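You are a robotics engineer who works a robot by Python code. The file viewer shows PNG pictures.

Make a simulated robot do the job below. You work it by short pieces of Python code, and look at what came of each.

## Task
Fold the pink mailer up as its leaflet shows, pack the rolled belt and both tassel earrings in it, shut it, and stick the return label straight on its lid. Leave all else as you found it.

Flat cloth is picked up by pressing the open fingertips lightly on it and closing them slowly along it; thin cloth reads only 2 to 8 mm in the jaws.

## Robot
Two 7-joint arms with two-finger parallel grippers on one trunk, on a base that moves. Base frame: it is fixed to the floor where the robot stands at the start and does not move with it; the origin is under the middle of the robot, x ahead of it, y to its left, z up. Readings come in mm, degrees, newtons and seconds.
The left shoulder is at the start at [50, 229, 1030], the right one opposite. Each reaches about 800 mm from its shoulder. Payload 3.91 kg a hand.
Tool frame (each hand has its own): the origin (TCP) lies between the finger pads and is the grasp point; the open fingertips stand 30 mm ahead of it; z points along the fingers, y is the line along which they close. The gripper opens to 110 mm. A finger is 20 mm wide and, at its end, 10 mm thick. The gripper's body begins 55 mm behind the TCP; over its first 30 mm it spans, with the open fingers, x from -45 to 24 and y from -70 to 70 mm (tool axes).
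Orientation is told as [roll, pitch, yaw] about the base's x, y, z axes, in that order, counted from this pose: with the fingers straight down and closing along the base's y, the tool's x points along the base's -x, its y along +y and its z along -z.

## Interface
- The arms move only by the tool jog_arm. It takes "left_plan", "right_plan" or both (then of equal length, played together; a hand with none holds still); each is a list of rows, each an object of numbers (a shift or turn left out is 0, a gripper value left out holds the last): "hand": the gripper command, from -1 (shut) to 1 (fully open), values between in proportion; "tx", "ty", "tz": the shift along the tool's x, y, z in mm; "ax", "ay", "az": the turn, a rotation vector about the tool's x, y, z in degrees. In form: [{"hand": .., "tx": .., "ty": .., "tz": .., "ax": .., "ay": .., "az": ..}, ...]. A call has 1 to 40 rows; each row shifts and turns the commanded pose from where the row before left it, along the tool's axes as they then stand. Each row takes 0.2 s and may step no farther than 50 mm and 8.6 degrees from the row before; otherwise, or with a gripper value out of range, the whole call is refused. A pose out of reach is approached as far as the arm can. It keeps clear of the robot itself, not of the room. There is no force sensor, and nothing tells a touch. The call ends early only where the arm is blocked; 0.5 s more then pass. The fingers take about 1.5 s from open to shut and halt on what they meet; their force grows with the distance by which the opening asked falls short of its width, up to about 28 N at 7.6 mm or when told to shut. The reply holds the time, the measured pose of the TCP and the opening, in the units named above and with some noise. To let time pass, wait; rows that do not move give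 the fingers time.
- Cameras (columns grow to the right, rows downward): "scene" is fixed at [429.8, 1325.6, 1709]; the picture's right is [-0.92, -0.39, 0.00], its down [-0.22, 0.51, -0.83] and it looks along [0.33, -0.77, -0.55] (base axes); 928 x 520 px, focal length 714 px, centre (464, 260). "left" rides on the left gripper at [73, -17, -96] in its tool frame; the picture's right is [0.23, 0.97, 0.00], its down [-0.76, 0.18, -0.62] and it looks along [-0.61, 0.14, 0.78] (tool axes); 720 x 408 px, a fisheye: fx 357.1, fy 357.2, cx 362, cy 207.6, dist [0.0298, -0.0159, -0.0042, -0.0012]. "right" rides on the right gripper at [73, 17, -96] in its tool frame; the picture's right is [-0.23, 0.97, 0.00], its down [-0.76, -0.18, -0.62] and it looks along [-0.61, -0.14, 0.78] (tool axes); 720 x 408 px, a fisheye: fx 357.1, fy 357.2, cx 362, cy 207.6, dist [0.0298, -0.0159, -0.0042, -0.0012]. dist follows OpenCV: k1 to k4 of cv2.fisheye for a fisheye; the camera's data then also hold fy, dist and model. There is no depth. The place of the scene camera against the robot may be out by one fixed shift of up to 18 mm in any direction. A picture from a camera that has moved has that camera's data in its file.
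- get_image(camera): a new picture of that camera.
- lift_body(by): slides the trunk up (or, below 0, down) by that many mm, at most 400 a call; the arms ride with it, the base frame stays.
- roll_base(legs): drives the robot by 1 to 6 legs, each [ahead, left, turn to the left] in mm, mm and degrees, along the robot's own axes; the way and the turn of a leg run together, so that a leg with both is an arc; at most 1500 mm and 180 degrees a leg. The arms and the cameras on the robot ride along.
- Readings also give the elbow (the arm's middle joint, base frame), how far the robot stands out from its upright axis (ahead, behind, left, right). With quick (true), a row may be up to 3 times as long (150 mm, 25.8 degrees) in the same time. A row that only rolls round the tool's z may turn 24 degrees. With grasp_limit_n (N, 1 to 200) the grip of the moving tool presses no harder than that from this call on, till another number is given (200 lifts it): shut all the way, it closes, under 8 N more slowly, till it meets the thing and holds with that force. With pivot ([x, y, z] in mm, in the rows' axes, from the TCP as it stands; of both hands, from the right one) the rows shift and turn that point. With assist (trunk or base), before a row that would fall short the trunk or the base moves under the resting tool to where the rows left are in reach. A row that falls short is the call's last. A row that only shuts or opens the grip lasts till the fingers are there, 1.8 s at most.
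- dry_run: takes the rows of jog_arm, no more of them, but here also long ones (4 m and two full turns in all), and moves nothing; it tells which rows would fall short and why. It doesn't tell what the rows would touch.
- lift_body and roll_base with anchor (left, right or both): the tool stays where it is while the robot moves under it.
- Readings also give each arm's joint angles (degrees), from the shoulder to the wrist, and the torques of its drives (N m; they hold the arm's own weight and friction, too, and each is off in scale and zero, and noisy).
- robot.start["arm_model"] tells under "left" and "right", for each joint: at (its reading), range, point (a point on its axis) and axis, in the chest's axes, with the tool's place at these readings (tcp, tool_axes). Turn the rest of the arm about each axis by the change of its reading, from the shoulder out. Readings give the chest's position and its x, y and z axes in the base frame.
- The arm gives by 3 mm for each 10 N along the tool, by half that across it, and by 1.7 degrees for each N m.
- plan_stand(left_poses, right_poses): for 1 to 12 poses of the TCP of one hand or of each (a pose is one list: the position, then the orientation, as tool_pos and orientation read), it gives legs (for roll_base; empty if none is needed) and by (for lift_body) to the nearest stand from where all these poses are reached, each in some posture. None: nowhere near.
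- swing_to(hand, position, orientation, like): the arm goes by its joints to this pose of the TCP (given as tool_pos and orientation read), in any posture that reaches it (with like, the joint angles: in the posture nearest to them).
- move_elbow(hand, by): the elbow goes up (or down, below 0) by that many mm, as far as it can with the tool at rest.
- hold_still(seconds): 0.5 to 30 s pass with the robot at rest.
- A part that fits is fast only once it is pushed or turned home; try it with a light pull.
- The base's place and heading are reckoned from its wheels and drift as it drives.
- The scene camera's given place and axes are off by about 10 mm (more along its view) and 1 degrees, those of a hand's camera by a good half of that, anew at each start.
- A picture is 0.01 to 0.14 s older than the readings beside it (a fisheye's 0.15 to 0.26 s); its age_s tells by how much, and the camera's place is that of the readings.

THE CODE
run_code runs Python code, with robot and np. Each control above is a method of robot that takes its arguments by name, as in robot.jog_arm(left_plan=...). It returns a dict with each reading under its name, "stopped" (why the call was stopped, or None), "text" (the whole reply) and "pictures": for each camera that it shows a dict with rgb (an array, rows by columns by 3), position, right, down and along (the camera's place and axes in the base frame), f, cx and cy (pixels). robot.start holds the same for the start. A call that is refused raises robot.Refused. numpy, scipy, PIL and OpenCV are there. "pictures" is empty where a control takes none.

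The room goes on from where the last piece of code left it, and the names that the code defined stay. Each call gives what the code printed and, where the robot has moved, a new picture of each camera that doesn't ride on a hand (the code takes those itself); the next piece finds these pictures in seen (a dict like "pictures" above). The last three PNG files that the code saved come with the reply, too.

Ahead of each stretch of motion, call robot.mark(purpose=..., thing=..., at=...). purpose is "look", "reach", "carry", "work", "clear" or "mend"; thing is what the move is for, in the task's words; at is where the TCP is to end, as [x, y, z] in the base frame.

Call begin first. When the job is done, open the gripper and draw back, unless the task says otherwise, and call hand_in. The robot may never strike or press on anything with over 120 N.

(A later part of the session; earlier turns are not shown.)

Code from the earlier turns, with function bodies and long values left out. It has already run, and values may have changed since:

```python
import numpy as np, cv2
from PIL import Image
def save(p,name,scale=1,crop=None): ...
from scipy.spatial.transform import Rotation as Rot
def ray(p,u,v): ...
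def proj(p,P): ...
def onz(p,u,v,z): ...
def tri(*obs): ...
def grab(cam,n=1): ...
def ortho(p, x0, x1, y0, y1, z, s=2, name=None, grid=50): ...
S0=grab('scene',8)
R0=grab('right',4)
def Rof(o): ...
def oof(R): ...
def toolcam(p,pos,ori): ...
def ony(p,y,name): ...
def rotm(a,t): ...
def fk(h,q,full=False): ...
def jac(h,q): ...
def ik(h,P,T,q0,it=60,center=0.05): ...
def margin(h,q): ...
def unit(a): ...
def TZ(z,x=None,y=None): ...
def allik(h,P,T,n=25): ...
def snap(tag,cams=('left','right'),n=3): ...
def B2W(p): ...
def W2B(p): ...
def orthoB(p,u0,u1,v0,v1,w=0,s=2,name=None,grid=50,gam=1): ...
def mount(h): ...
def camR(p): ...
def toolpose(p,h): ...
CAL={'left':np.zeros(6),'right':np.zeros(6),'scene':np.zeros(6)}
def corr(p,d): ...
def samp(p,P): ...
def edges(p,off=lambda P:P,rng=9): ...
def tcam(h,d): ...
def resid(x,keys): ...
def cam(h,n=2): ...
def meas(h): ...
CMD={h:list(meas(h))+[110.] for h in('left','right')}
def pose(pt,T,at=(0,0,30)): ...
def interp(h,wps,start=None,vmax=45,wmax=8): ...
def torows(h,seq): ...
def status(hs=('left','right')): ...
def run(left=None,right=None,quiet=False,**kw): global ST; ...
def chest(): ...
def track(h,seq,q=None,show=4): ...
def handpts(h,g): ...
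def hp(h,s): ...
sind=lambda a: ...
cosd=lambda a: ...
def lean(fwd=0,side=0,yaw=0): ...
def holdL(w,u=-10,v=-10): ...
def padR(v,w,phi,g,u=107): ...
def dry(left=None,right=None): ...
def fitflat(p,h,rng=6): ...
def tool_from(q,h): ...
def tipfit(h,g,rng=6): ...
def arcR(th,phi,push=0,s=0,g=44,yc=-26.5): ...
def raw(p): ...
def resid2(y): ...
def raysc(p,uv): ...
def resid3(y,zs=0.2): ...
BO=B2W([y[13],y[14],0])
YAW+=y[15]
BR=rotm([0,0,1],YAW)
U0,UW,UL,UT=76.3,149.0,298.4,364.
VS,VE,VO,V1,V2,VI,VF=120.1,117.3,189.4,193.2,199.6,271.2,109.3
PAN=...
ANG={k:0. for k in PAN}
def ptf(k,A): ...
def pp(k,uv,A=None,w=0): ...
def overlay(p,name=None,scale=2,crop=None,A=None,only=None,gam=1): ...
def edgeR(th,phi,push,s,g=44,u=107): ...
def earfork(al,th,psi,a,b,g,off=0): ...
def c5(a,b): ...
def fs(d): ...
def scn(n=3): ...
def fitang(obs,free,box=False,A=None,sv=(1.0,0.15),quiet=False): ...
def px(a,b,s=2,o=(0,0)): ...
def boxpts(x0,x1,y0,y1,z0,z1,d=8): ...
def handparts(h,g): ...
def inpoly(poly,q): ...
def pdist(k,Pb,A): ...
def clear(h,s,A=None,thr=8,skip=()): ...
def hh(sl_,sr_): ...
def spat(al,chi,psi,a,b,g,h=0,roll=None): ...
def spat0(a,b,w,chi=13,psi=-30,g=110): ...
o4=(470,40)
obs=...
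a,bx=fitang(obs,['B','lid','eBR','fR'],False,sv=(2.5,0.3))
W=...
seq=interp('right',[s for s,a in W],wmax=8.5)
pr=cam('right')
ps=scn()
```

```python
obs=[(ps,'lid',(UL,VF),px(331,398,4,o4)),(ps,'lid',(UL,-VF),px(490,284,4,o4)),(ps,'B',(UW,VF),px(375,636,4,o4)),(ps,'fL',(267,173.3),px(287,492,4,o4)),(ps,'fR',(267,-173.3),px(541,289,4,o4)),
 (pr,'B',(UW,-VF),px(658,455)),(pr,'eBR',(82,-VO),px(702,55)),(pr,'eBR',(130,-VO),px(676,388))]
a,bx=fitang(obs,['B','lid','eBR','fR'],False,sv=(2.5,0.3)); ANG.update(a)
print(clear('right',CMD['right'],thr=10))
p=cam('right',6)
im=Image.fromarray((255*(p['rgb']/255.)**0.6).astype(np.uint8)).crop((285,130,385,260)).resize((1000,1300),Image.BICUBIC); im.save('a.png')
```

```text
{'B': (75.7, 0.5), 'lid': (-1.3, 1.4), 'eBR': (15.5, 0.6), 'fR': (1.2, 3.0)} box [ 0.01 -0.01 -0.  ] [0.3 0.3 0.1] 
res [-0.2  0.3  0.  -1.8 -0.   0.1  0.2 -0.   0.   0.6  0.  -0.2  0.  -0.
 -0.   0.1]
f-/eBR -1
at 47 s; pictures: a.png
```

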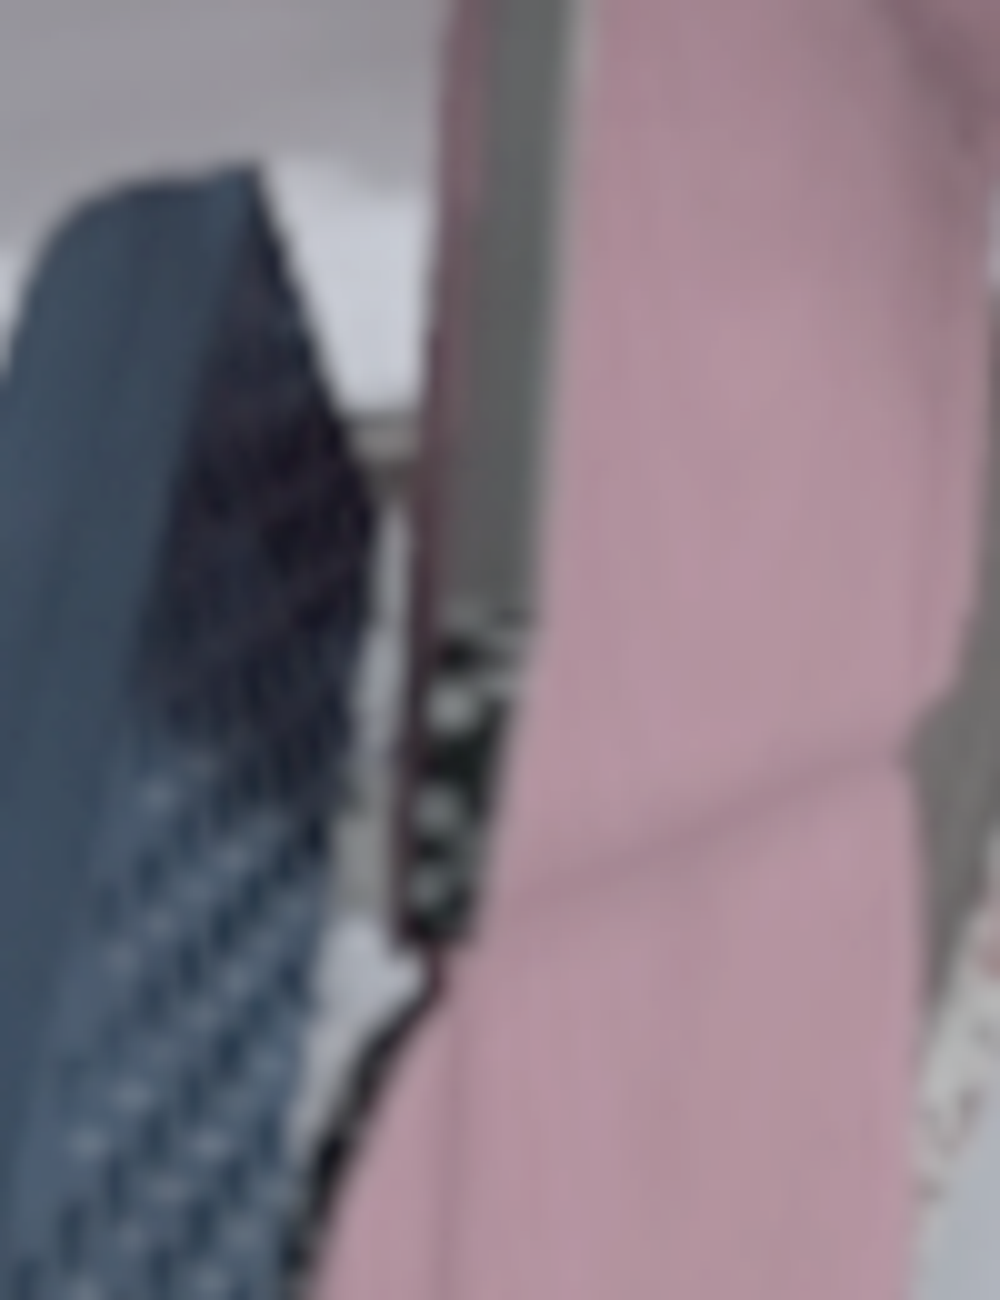

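```python
ANG.update(B=75,lid=-0.7,eBR=15,fR=0)
def tipc(g,fingers):
    return np.array([(x,sy*(g/2+t),30-dz) for sy in fingers for x in(-10,10) for t,dz in((0,0),(6.5,0),(10,4))],float)
def push(k,A,uv,T,g,fingers=(-1,),side=-1,gap=0):
    "fingertip(s) on the outer (side=-1) or inner (+1) face of panel k at flat place uv"
    A={**ANG,**A}; R,t=ptf(k,A); n=R[:,2]*(-side); C=tipc(g,fingers); c0=C.mean(0); c0[2]=30
    P=pp(k,uv,A,-1.8 if side<0 else 0)-n*(((C-c0)@T.T@n).max()+gap)
    return (*pose(P,T,c0),g)
def Tside(s,el,yaw=0,roll=0):
    "hand on side s (+1 left, -1 right) pointing inward, el degrees below level, camera underneath; yaw about the vertical"
    T=TZ([0,-s*cosd(el),-sind(el)],x=[0,0,-1]); return rotm([0,0,1],yaw)@T@rotm([0,0,1],roll)
W=[]
for th,a,g,el,yaw,gap in[(15,38,48,40,0,5),(18,50,58,42,0,1),(35,52,66,42,4,0),(55,52,70,42,9,0),(75,52,70,42,12,0),(92,52,70,42,12,0),(104,52,70,42,12,0),(107,52,70,42,12,0)]:
    s=push('eBR',{'eBR':th},(U0+30,-VE-a),Tside(-1,el,yaw),g,gap=gap); W.append(s); print(th,clear('right',s,{'eBR':th}),hh(CMD['left'],s))
back=push('eBR',{'eBR':76},(U0+40,-VE-60),Tside(-1,45,14),70,gap=22); print(clear('right',back,{'eBR':76}))
seq=interp('right',W+[back+(3,)]); print(len(seq))
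robot.mark(purpose='work',thing='pink mailer: fold in the back right ear',at=[float(v) for v in W[-1][0]])
if dry(right=seq):
    r=run(right=seq)
    pr=cam('right'); pl=cam('left'); ps=scn(); ANG.update(eBR=76)
    overlay(pr,'a.png'); overlay(pl,'b.png')
```

```text
15 f-/eBR 5 79
18 f-/eBR 1 83
35 f-/eBR 0 85
55 f-/eBR 0 81
75 f-/eBR -0 68
92 f-/eBR -1 52
104 f-/eBR -0 41
107 f-/eBR -0 38

11
every row is in reach
TEXT: ["right joints allow a turn about the tool's z of: [250.0, -90.0]"]
t 49.9
right tip [  -1.97 -168.91   50.21] dev [-0.16  2.31 -0.8 ] rot [ 0.04 -0.04  0.23] open 70.5 q [ 44.  35. -33.  77.  94. -96. -79.] tq [12.92, 3.25, 4.44, 3.43, 0.73, 0.1, -0.04]
at 50 s; pictures: scene, a.png, b.png
```

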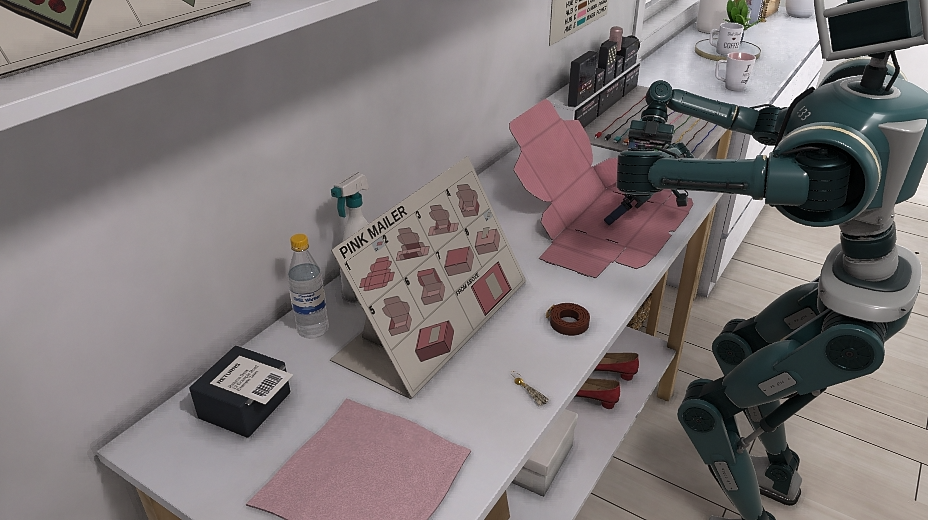

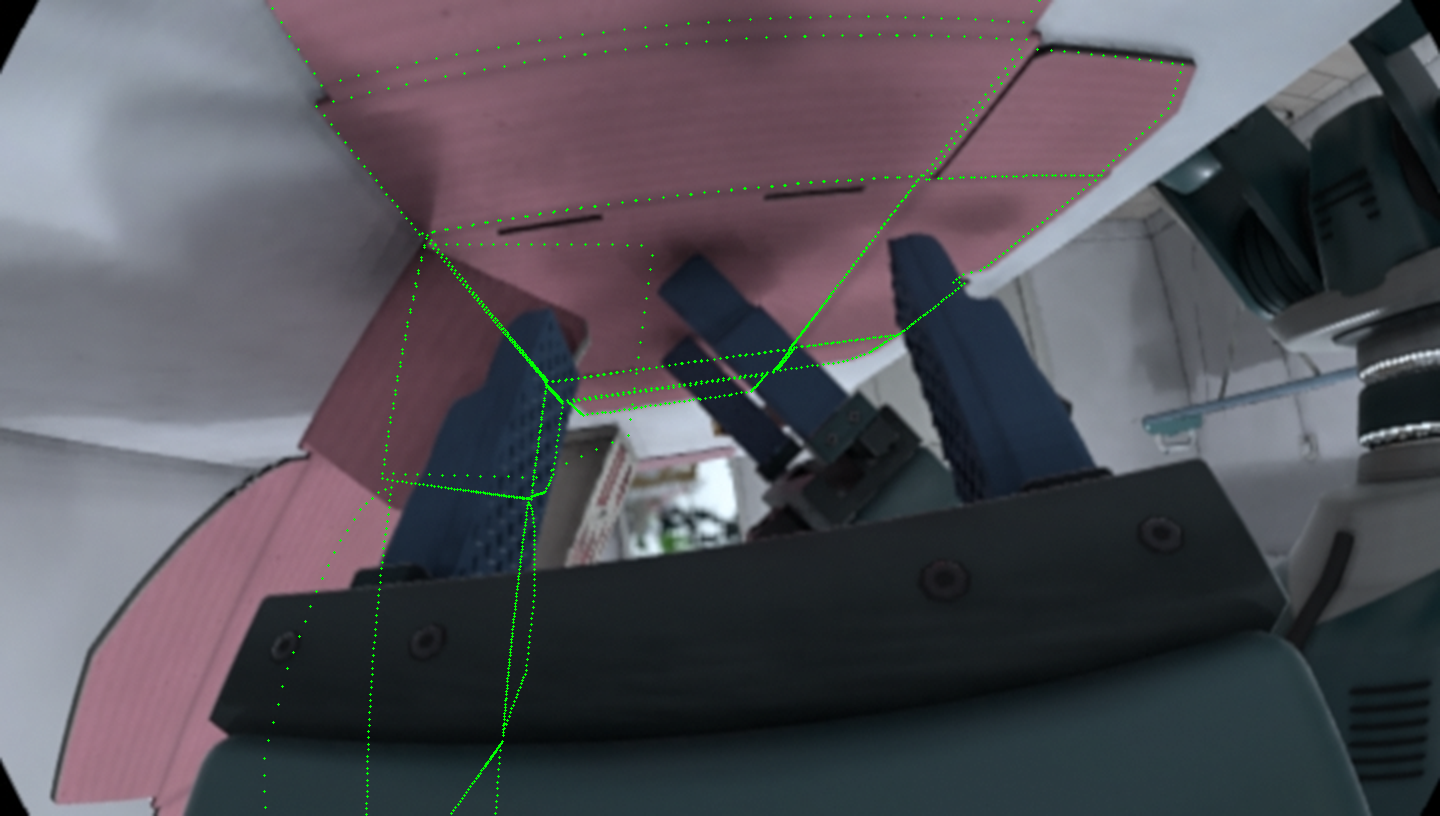

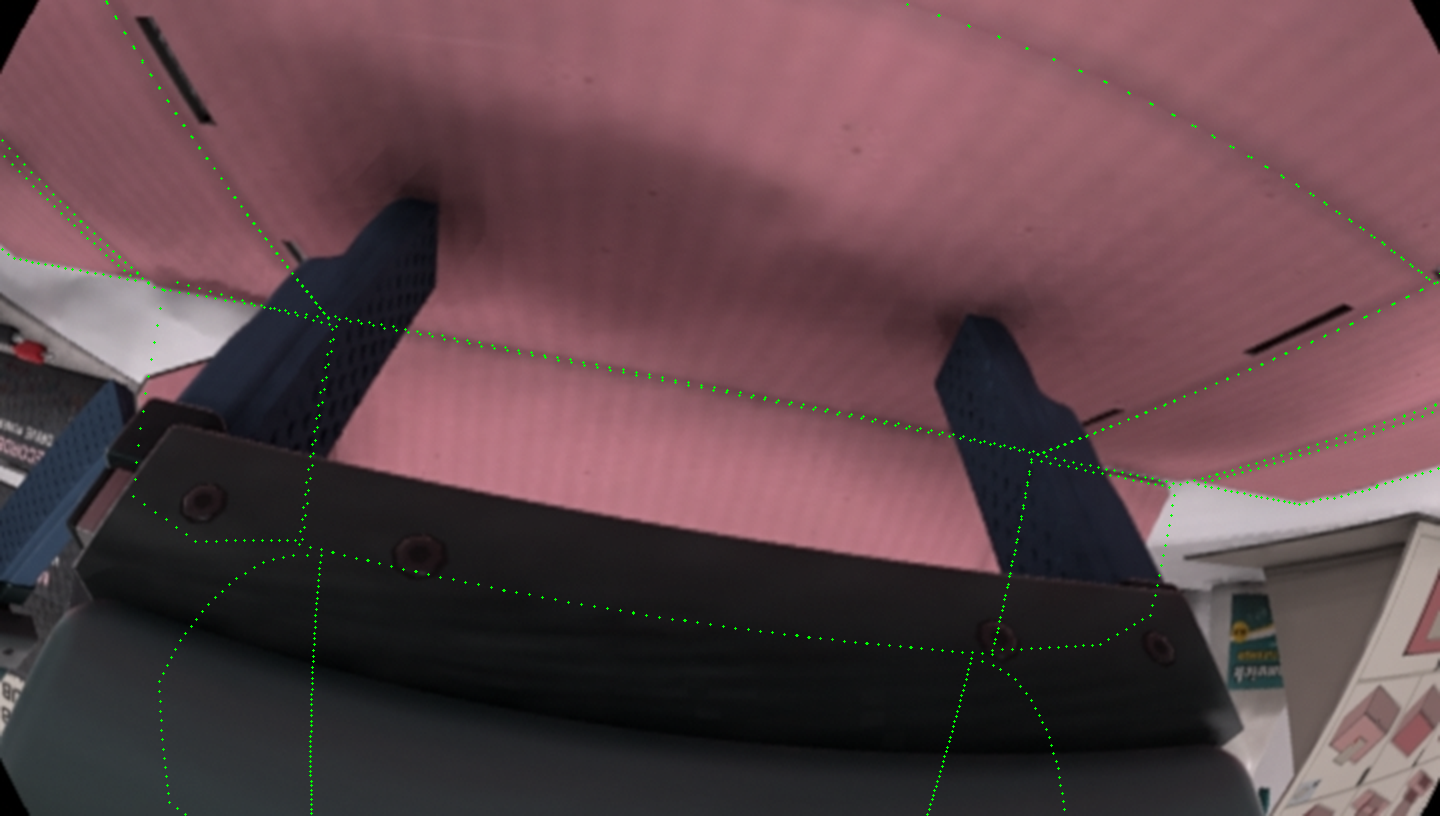

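```python
obs=[(pr,'B',(UW,-VF),px(308,457)),(pr,'B',(79,-VE),px(428,243)),(pr,'eBR',(82,-VO),px(586,326)),(pr,'fR',(214,-173.3),px(92,655)),(pr,'fR',(267,-173.3),px(55,802)),(pr,'eBR',(147.5,-VE),px(299,447)),
     (pr,'oR',(77,-V1),px(316,105)),(pr,'eFR',(-130,-VO),px(1194,63)),(pr,'base',(-U0,-VE),px(935,177))]
a,bx=fitang(obs,['B','lid','eBR'],False,sv=(2.5,0.3)); ANG.update(a)
print(clear('right',CMD['right'],thr=30))
s1=scn(4); r=robot.hold_still(seconds=1.5); ST=r; s2=scn(4)
Image.fromarray(np.hstack([overlay(s,None,4,(480,70,700,290),only=['B','lid','tuck','fL','eBL','eBR']) for s in(s1,s2)])).save('c.png')
```

```text
{'B': (52.5, 1.2), 'lid': (-2.2, 2.0), 'eBR': (132.4, 1.6)} box [-0.01 -0.02  0.02] [0.3 0.3 0.1] 
res [ 3.9 -2.2 -1.7  0.2 -0.4 21.4 -0.1  1.2 -0.7  0.1  2.2 -1.7  0.3 -0.3
  0.3 -0.2 -4.2  0.5]
at 51 s; pictures: scene, c.png
```

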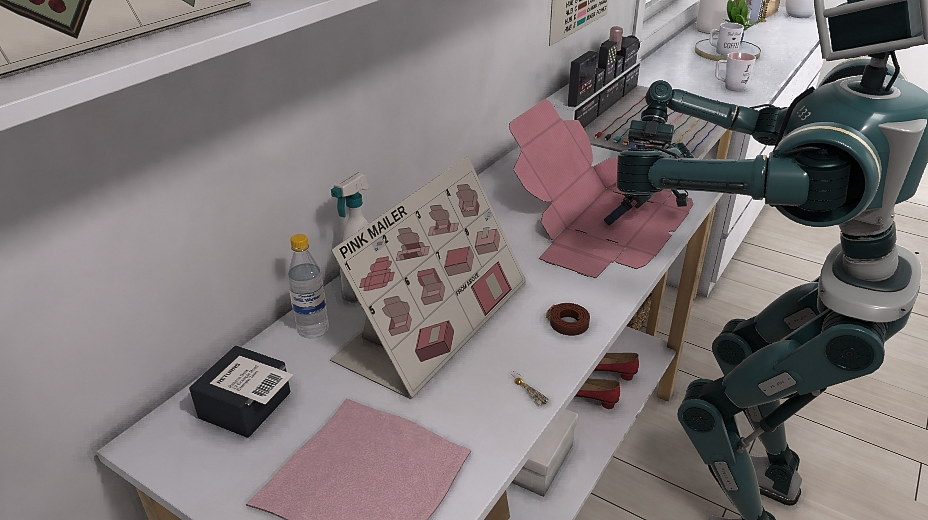

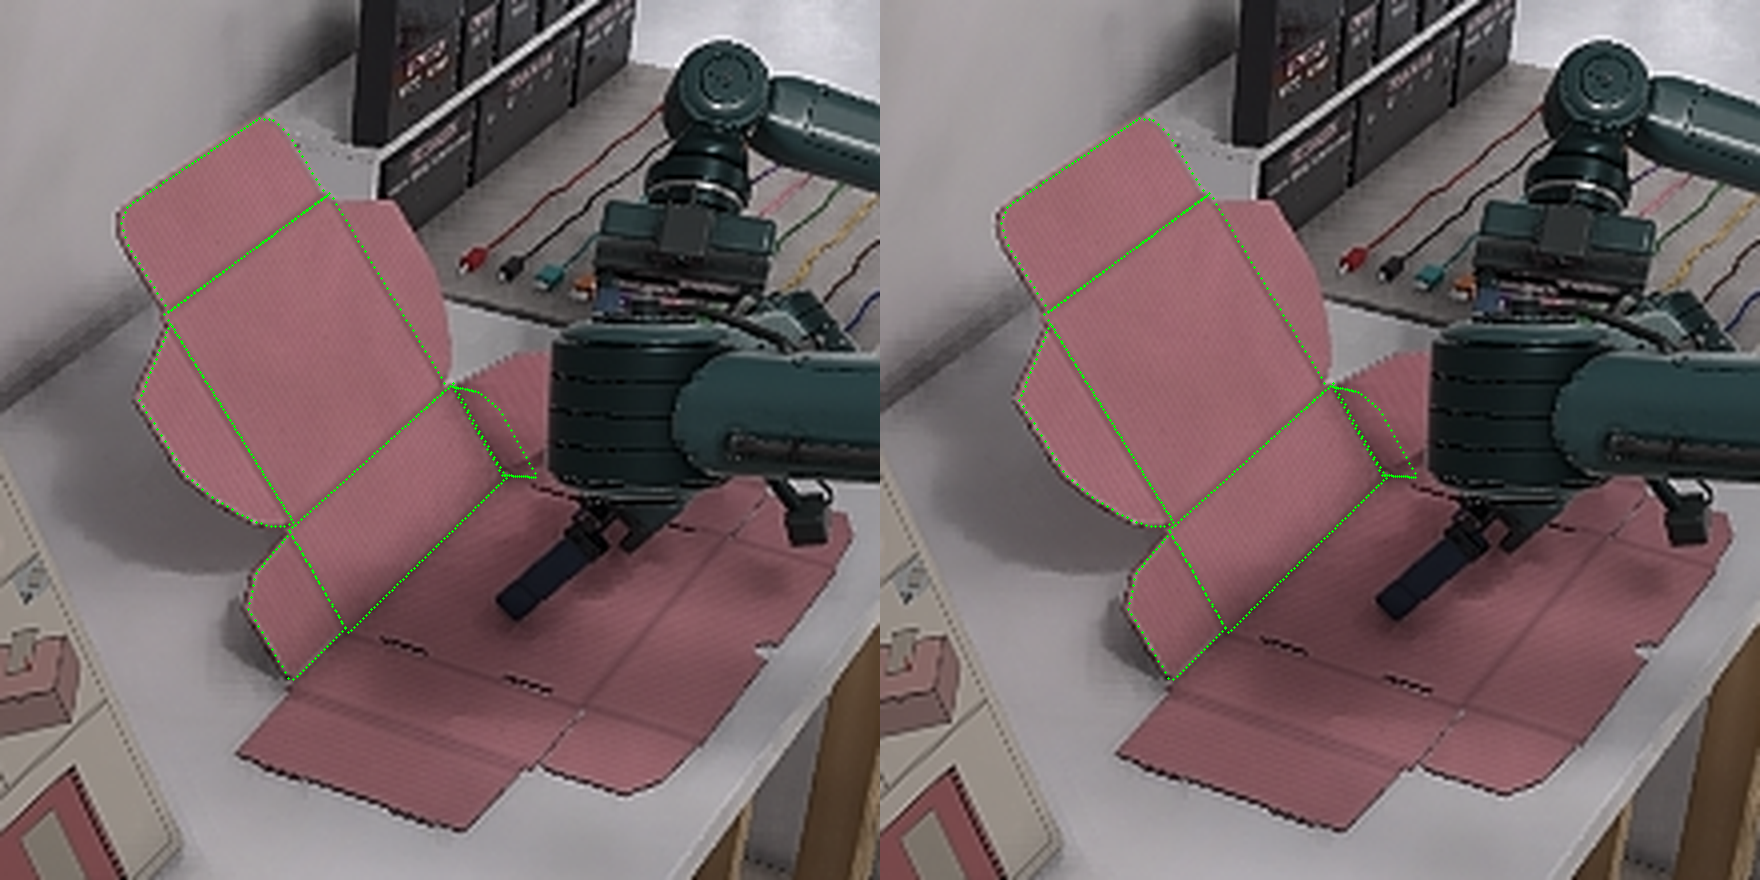

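```python
pr=cam('right'); pl=cam('left')
obs=[(pr,'B',(UW,-VF),px(308,457)),(pr,'B',(79,-VE),px(428,243)),(pr,'eBR',(82,-VO),px(586,326)),(pr,'fR',(214,-173.3),px(92,655)),(pr,'fR',(267,-173.3),px(55,802)),(pr,'eBR',(147.5,-VE),px(299,447)),
     (pr,'oR',(77,-V1),px(316,105)),(pr,'eFR',(-130,-VO),px(1194,63)),(pl,'eBR',(79.3,-186),px(146,379))]
ANG['eBR']=75
a,bx=fitang(obs,['B','lid','eBR'],False,sv=(2.5,0.3)); ANG.update(a)
overlay(pr,'a.png',4,(120,90,340,290),only=['B','eBR'],gam=0.7); overlay(pl,'b.png',6,(0,120,200,260),only=['B','eBR'])
print(clear('right',CMD['right'],thr=30))
```

```text
{'B': (51.5, 0.5), 'lid': (-0.5, 0.9), 'eBR': (62.6, 0.8)} box [ 0.   -0.01  0.02] [0.3 0.3 0.1] 
res [ 2.3 -3.  -1.9  0.5 -0.2  0.3 -0.7  0.6 -0.6  0.5  1.8 -1.7  0.2  0.
 -0.4  0.2 -0.1 -0.1]
f-/eBR 2
at 51 s; pictures: a.png, b.png
```

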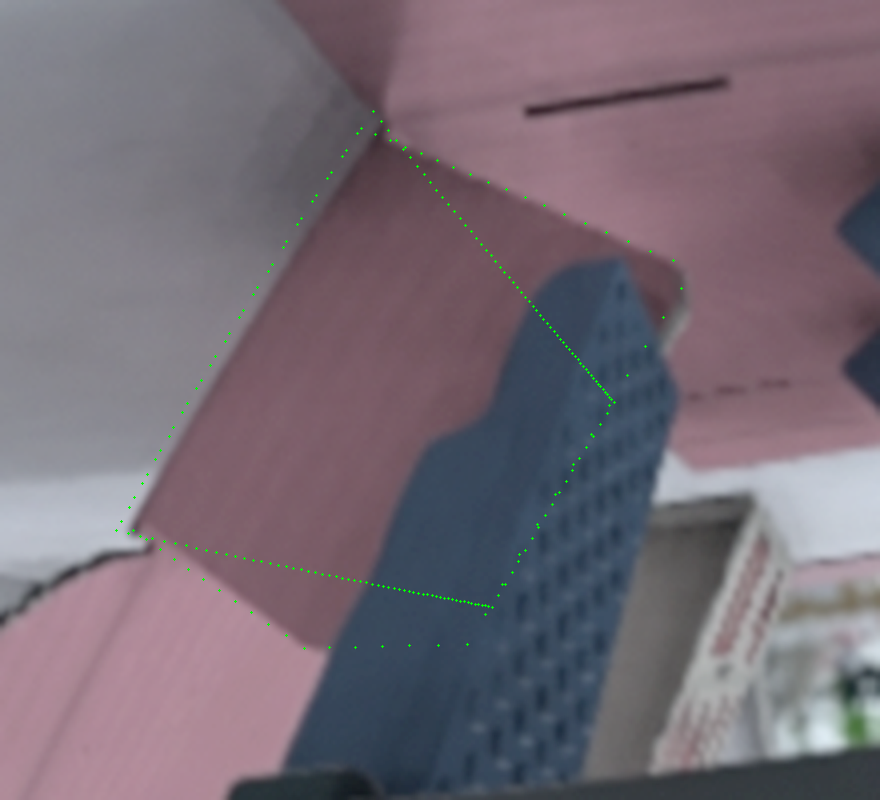

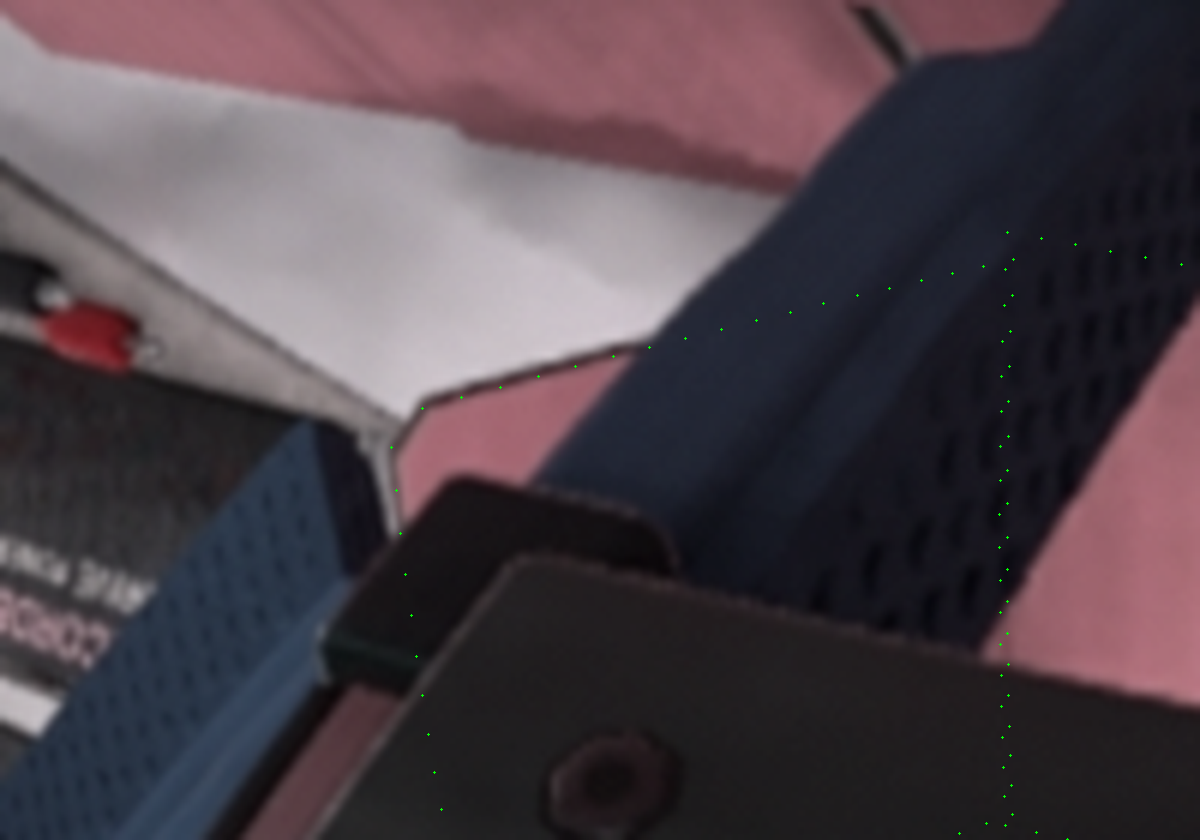

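```python
def fingerpts(g,fingers):
    out=[]
    for sy in fingers:
        for z in np.r_[30,28,np.arange(26,-55,-2.)]:
            th=6.5 if z==30 else 9 if z==28 else 10 if z>0 else 15
            out+=[(xx,sy*(g/2+t),z) for xx in(-10,10) for t in(0,th)]
    return np.array(out,float)
MARG=1.2
def push2(k,A,uv,T,g,fingers=(-1,1),side=-1,gap=0):
    A={**ANG,**A}; R,t=ptf(k,A); n=R[:,2]*(-side); C=fingerpts(g,fingers); c0=np.array([0,np.mean(fingers)*(g/2+4),30.])
    q=np.r_[uv,0]+(C-c0)@T.T@R; ins=inpoly(np.array(PAN[k][3],float),q)
    if not ins.any(): ins[:]=True
    P=pp(k,uv,A,-1.6 if side<0 else 0)-n*(((C-c0)@T.T@n)[ins].max()+gap+MARG)
    return (*pose(P,T,c0),g)
def holdpose(u,v,w,g=90,fwd=0,side=0,yaw=0):
    T=lean(fwd,side,yaw); C=tipc(g,(-1,1)); c0=np.array([0,0,30.]); low=((C-c0)@T.T)[:,2].min()
    return (*pose([u,v,w-low],T,c0),g)
sl=interp('left',[holdpose(-2,-6,12,110,33)+(2,),holdpose(22,55,16,90,3)+(4,),holdpose(26,60,4,90)+(1,),holdpose(26,60,-4.5,90)+(2,)])
Tf=lean(50,25)
sr=interp('right',[(*pose([-20,-195,70],Tside(-1,47,20)),60,2),(*pose([-110,-150,75],lean(20,35,35)),30,3),(*pose([-165,-95,35],Tf),2,3)])
print(len(sl),len(sr),[hh(a,b) for a,b in zip(sl,sr)],[clear('right',s) for s in sr],clear('left',sl[-1],thr=15))
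robot.mark(purpose='reach',thing='pink mailer: front wall',at=[float(v) for v in sr[-1][0]])
if dry(sl,sr):
    r=run(sl,sr)
    pr=cam('right'); pl=cam('left'); ps=scn(); ANG.update(eBR=48)
    overlay(pr,'a.png'); overlay(pl,'b.png'); overlay(ps,'c.png',4,(470,40,740,290))
```

```text
9 20 [97, 105, 117, 131, 145, 161, 166, 167, 167] ['', '', '', '', '', '', '', '', '', '', '', '', '', '', '', '', '', '', '', ''] f-/table -2, f-/base 0, f+/table -2, f+/base 0, f+/oL 4
right hand would fall short: row 18, 19, 20 (row 18: joint 4 at its end (1 is at the shoulder); short by 14.0 mm and 7.0 degrees; the last pose is in reach with the trunk moved by 50.0 mm; with assist the robot looks for a place from which the rows are in reach)
at 51 s; pictures: scene
```

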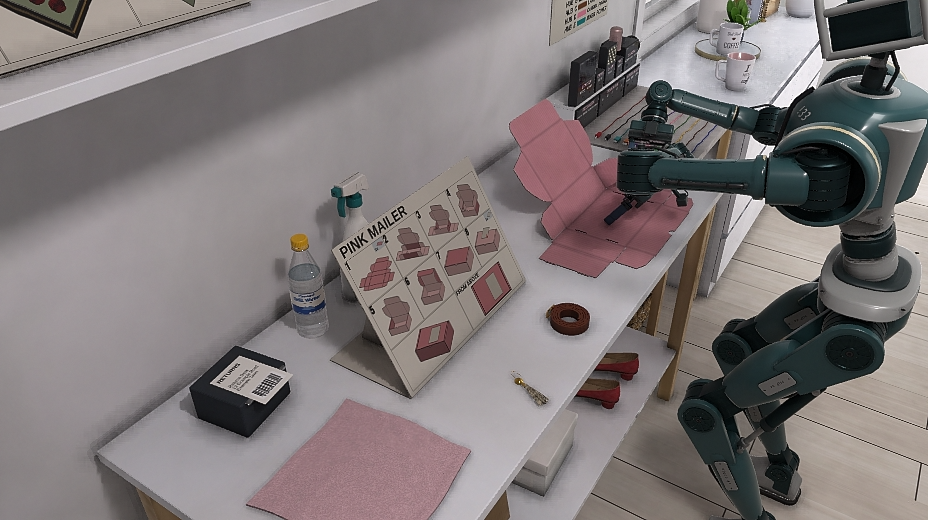

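```python
FW=[]
for th,r_,el,yaw,gap in[(0,62,36,-38,4),(12,62,36,-38,0),(28,61,36,-40,0),(45,60,37,-43,0),(62,58,38,-46,0),(80,56,42,-46,0),(100,55,48,-44,0),(120,55,54,-40,0),(140,55,60,-36,0),(158,55,64,-32,0),(170,55,66,-30,0),(177,55,66,-30,0)]:
    s=push2('F',{'F':th},(-U0-r_,-75),Tside(-1,el,yaw),1,gap=gap); FW.append(s); print(th,W2B(s[0]+s[1]@[0,0,30]),clear('right',s,{'F':th,'eBR':48}),hh(sl[-1],s))
sr=interp('right',[(*pose([-30,-190,62],Tside(-1,42,8)),60,2),(*pose([-120,-140,60],Tside(-1,38,-20)),25,3),(*pose([-178,-100,28],Tside(-1,36,-38)),1,3)])
track('right',sr+FW,show=3); print(len(sr),[clear('right',s) for s in sr])
if dry(sl,sr):
    r=run(sl,sr)
    pr=cam('right'); pl=cam('left'); ps=scn(); ANG.update(eBR=48)
    overlay(pr,'a.png'); overlay(pl,'b.png'); overlay(ps,'c.png',4,(470,40,740,290))
```

```text
0 [-138.3   -75.    -45.46] f-/table -52, f-/F 3, f-/eFR 4, f+/table -52, body/table -13, body/eFR 0, cam/table -55 168
12 [-143.61  -75.    -19.27] f-/table -25, f-/F 1, f+/table -25, body/eFR 6, cam/table -29 169
28 [-140.15  -75.      9.04] f-/table 3, f-/F 1, f+/table 3, f+/F 7, cam/table -1 148
45 [-130.54  -75.     29.81] f-/F 1, f+/F 7 130
62 [-116.95  -75.     43.27] f-/F 0, f+/F 7 116
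80 [-99.53 -75.    51.97] f-/F -1, f+/F 7 105
100 [-78.05 -75.    55.36] f-/F -1, f+/F 7 97
120 [-56.08 -75.    51.03] f-/F -1, f+/F 6 83
140 [-38.15 -75.    39.3 ] f-/F -1, f+/F 5 77
158 [-27.74 -75.    25.83] f-/F -0, f+/F 3 69
170 [-23.22 -75.    14.92] f-/F 0, f+/F 2 62
177 [-21.7  -75.     8.21] f-/table 6, f-/base 4, f-/F 1, f+/table 6, f+/base 4, f+/F 1 61
0 [ 43.  43. -38.  82. 101. -90. -76.] err 0.0 marg 25
3 [ 22.  54. -27. 109.  99. -70. -57.] err 0.0 marg 35
6 [  6.  68. -33. 134.  72. -37. -20.] err 0.0 marg 10
9 [  5.  52. -51. 126.  24. -31.  13.] err 0.0 marg 18
12 [ 11.  54. -48. 138.  24. -47.  24.] err 0.0 marg 6
15 [ 36.  48. -55. 131.  42. -65.  24.] err 0.0 marg 13
18 [ 55.  40. -67. 110.  63. -72.   4.] err 0.0 marg 34
20 [ 54.  38. -67. 105.  63. -72.   0.] err 0.0 marg 39
9 ['', '', '', '', '', '', '', '', '']
every row is in reach
TEXT: ["left joints allow a turn about the tool's z of: [230.0, -110.0]", "right joints allow a turn about the tool's z of: [140.0, -260.0]"]
t 53.7
left tip [25.92 59.17  0.22] dev [-0.04 -0.85  4.72] rot [0.03 0.07 0.11] open 90.6 q [ 82.  17. -98.  75.  86. -78.  59.] tq [8.84, 0.32, 3.75, 0.79, 0.13, 0.49, 0.04]
right tip [-178.47  -96.18   26.61] dev [-0.46  3.72 -1.49] rot [ 0.25 -0.04  0.07] open 0.0 q [-22.  45. -18. 143.  40. -48. -10.] tq [2.24, 3.46, 2.25, 5.02, 0.19, 0.76, 0.03]
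at 54 s; pictures: scene, a.png, b.png, c.png
```

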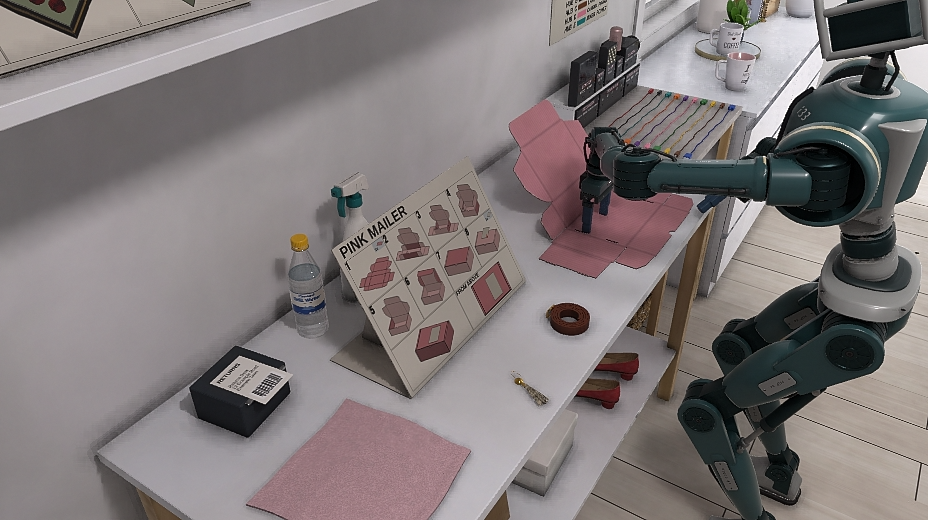

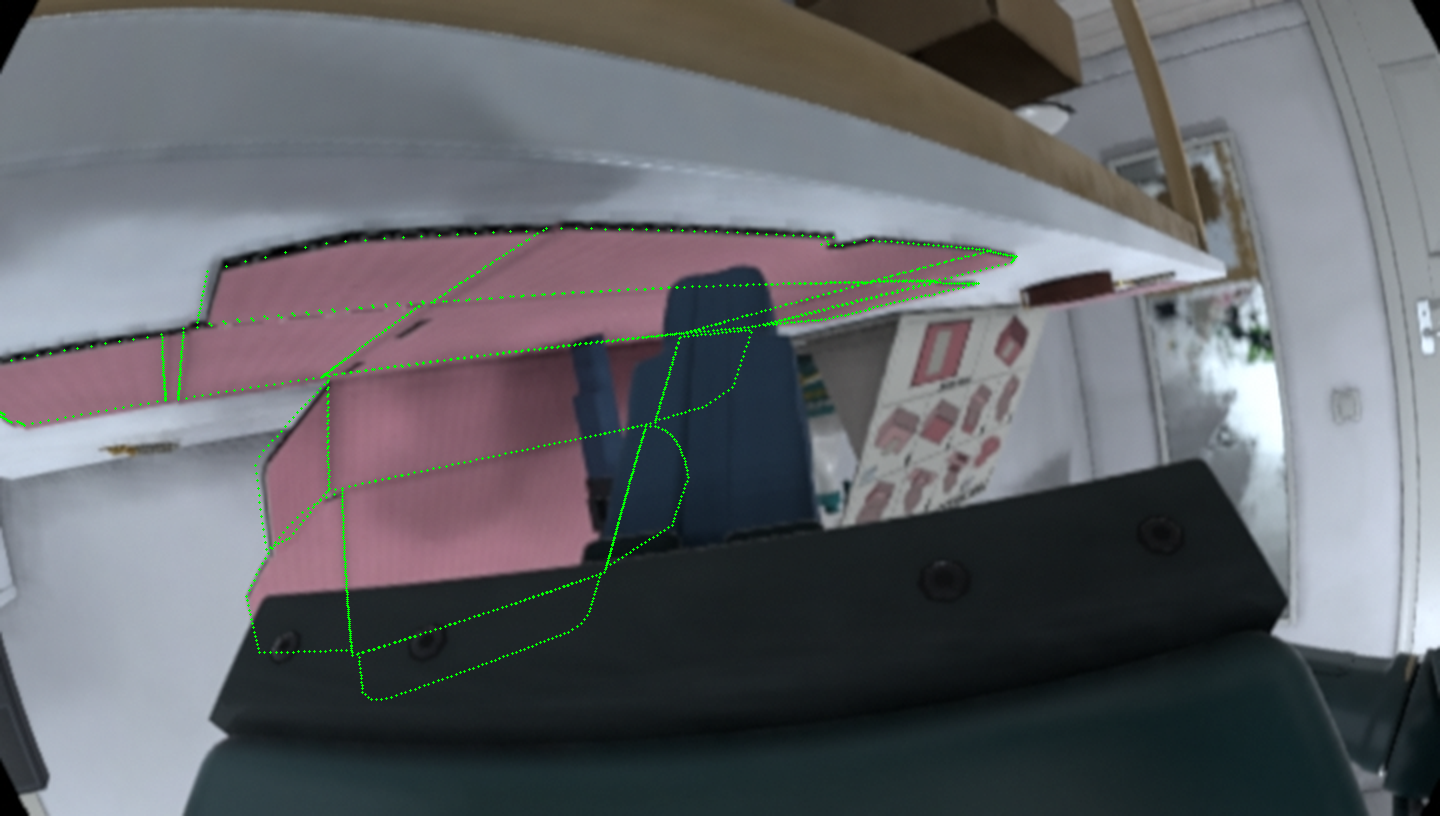

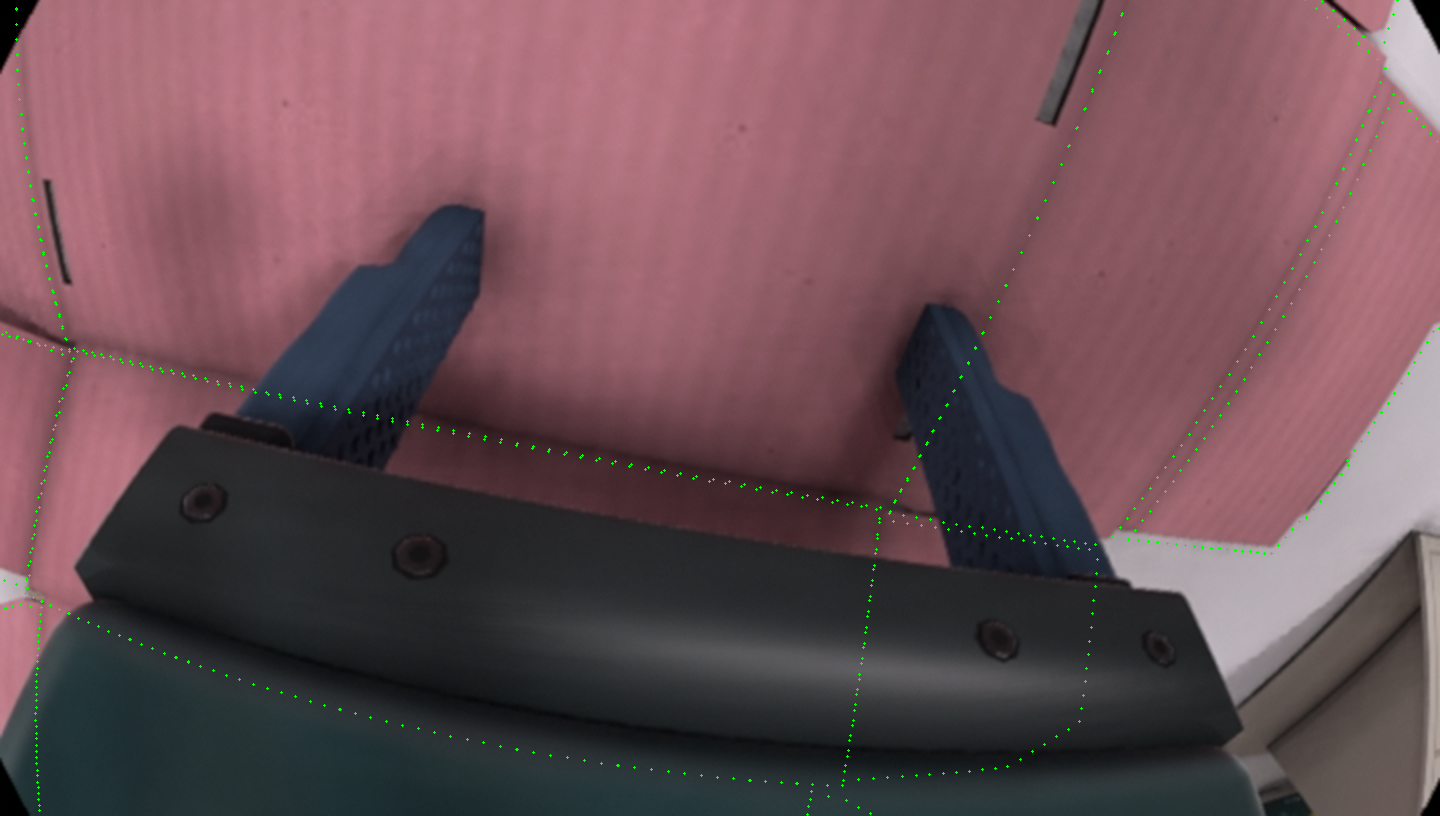

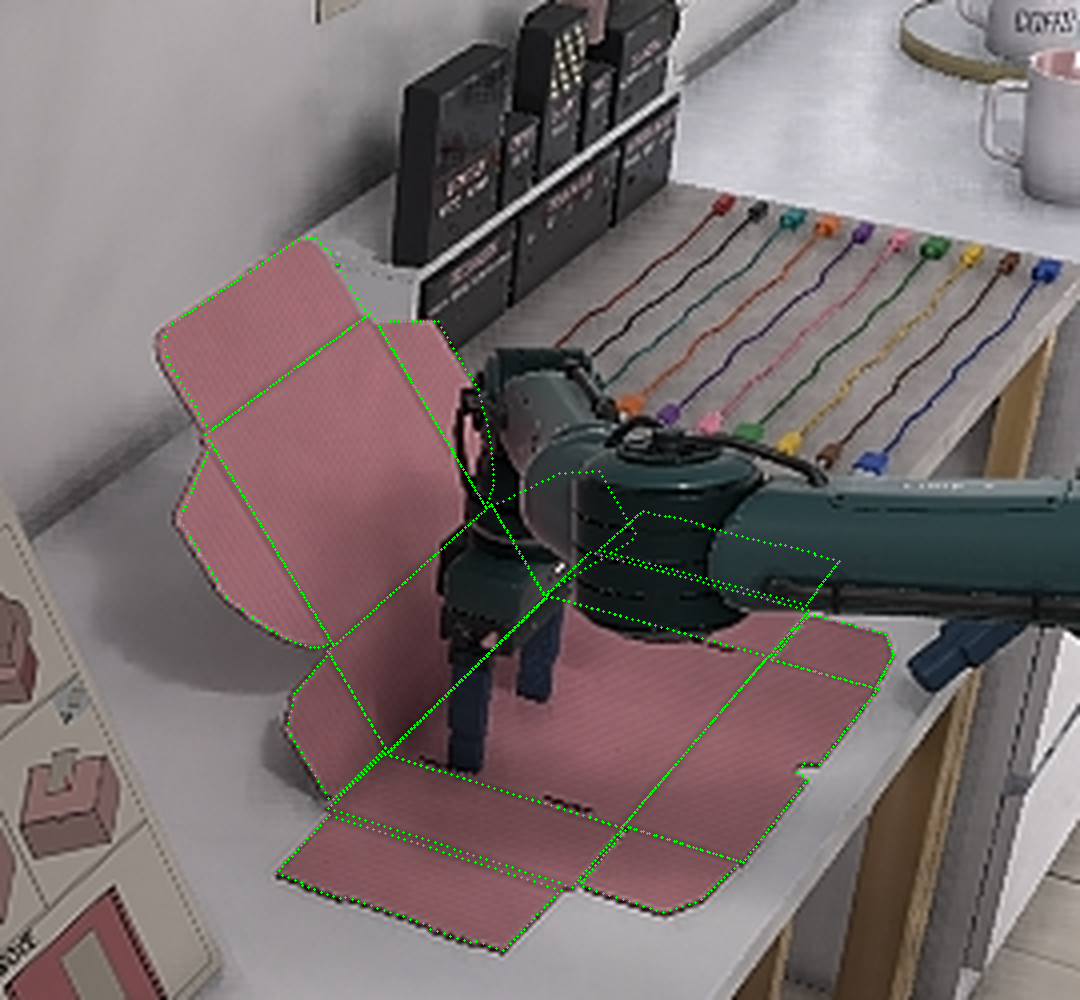

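```python
for h in('left','right'): print(h,(np.array(ST[h+'_tool_pos'])-CMD[h][0])@BR, ST[h+'_orientation'],oof(CMD[h][1]))
for uv in[(113,158),(200,140),(400,132),(560,134)]: print(W2B(onz(corr(R0,CAL['right']),*uv,798.5)))
for uv in[(530,462),(600,362),(680,250)]: print(W2B(onz(ps,*uv,798.5)))
im=orthoB(corr(R0,CAL['right']),-220,-100,-420,300,-2,2,None,20); im2=orthoB(corr(S0,CAL['scene']),-220,-100,-420,300,-2,2,None,20)
Image.fromarray(np.vstack([im,im2])).save('a.png')
obs=[(pr,'eBR',(82,-VO),px(264,466)),(pr,'eBR',(130,-VO),px(271,548)),(pr,'B',(79,-VE),px(328,381)),(pr,'eFR',(-82,-VO),px(205,322)),(pr,'eFR',(-130,-VO),px(222,267)),(pr,'eBR',(147.5,-VE),px(326,497))]
a,bx=fitang(obs,['B','eBR'],False,sv=(2.5,0.3)); ANG.update(eBR=a['eBR'])
```

```text
left [ 1.03 -0.9   6.4 ] [0.1, 0.0, -10.7] [  0.     0.   -10.72]
right [-1.73  3.14 -0.63] [0.2, -54.3, 41.2] [ -0.   -54.    41.28]
[-180.05 -351.83   -1.9 ]
[-191.48 -216.68   -1.9 ]
[-188.03    3.33   -1.9 ]
[-187.89  188.17   -1.9 ]
[-195.66  795.61   -1.9 ]
[-191.71  516.77   -1.9 ]
[-188.42   62.89   -1.9 ]
{'B': (52.8, 1.6), 'eBR': (50.0, 1.0)} box [-0.    0.04 -0.06] [0.3  0.3  0.13] 
res [-0.6 -0.4  0.5  1.5  0.1  0.1  0.2 -0.6 -0.9  0.7  2.1 -3. ]
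at 54 s; pictures: a.png
```

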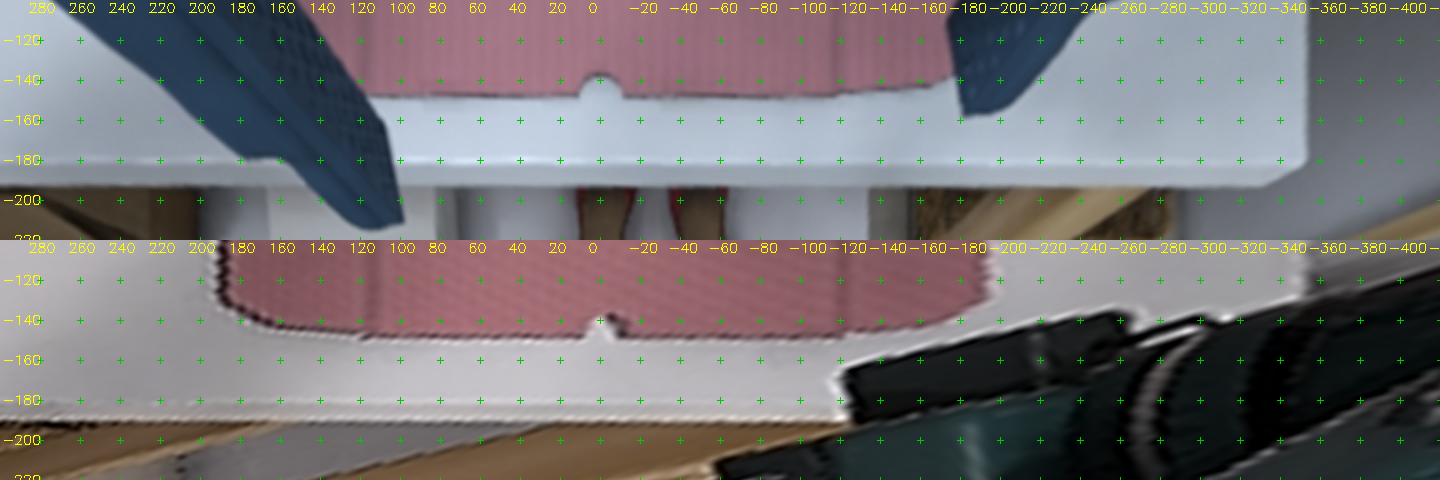

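```python
def sync(h,k=0.6):
    P,R=meas(h); P=(P+np.array(ST[h+'_tool_pos']))/2; Rr=Rof(ST[h+'_orientation'])
    CMD[h][0]=CMD[h][0]+k*(P-CMD[h][0]); CMD[h][1]=Rot.from_rotvec(k*0.5*(Rot.from_matrix(R@CMD[h][1].T).as_rotvec()+Rot.from_matrix(Rr@CMD[h][1].T).as_rotvec())).as_matrix()@CMD[h][1]
sync('right')
def roll(legs,carry_box=False,**kw):
    global ST,BO,BR,YAW
    a=np.array(ST['robot x, y, heading']); r=robot.roll_base(legs=legs,**kw); ST=r; b=np.array(r['robot x, y, heading'])
    print(r['stopped'],a,b); Rz=rotm([0,0,1],b[2]-a[2]); f=lambda P:Rz@(P-[a[0],a[1],0])+[b[0],b[1],0]
    for h in CMD:
        if kw.get('anchor') not in(h,'both'): CMD[h][0]=f(CMD[h][0]); CMD[h][1]=Rz@CMD[h][1]
    if carry_box: BO=f(BO); YAW+=b[2]-a[2]; BR=rotm([0,0,1],YAW)
    status(); return r
BO_0=BO.copy(); BR_0=BR.copy()
robot.mark(purpose='work',thing='pink mailer: slide it out over the table edge to get under its flaps',at=[float(v) for v in CMD['left'][0]+BR@[-128,0,0]])
r=roll([[-128,0,0]],True)
pr=cam('right'); pl=cam('left'); ps=scn()
overlay(pr,'a.png'); overlay(pl,'b.png'); overlay(ps,'c.png',4,(500,60,770,310))
```

```text
None [ 192.9 -156.3  -11.1] [  69.7 -128.9  -10.9]
left tip [23.41 56.57  1.37] dev [-2.52 -3.49  5.87] rot [0.11 0.13 0.15] open 90.5 q [ 82.  17. -98.  75.  86. -78.  60.] tq [8.77, 0.46, 3.76, -0.74, -0.47, 0.68, -0.04]
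right tip [-181.56  -99.28   26.4 ] dev [-2.8  -1.45 -1.  ] rot [-0.01  0.14  0.18] open 0.0 q [-21.  45. -18. 143.  40. -48. -10.] tq [2.44, 4.17, 2.37, 5.24, 0.18, 0.76, -0.01]
at 55 s; pictures: scene, a.png, b.png, c.png
```

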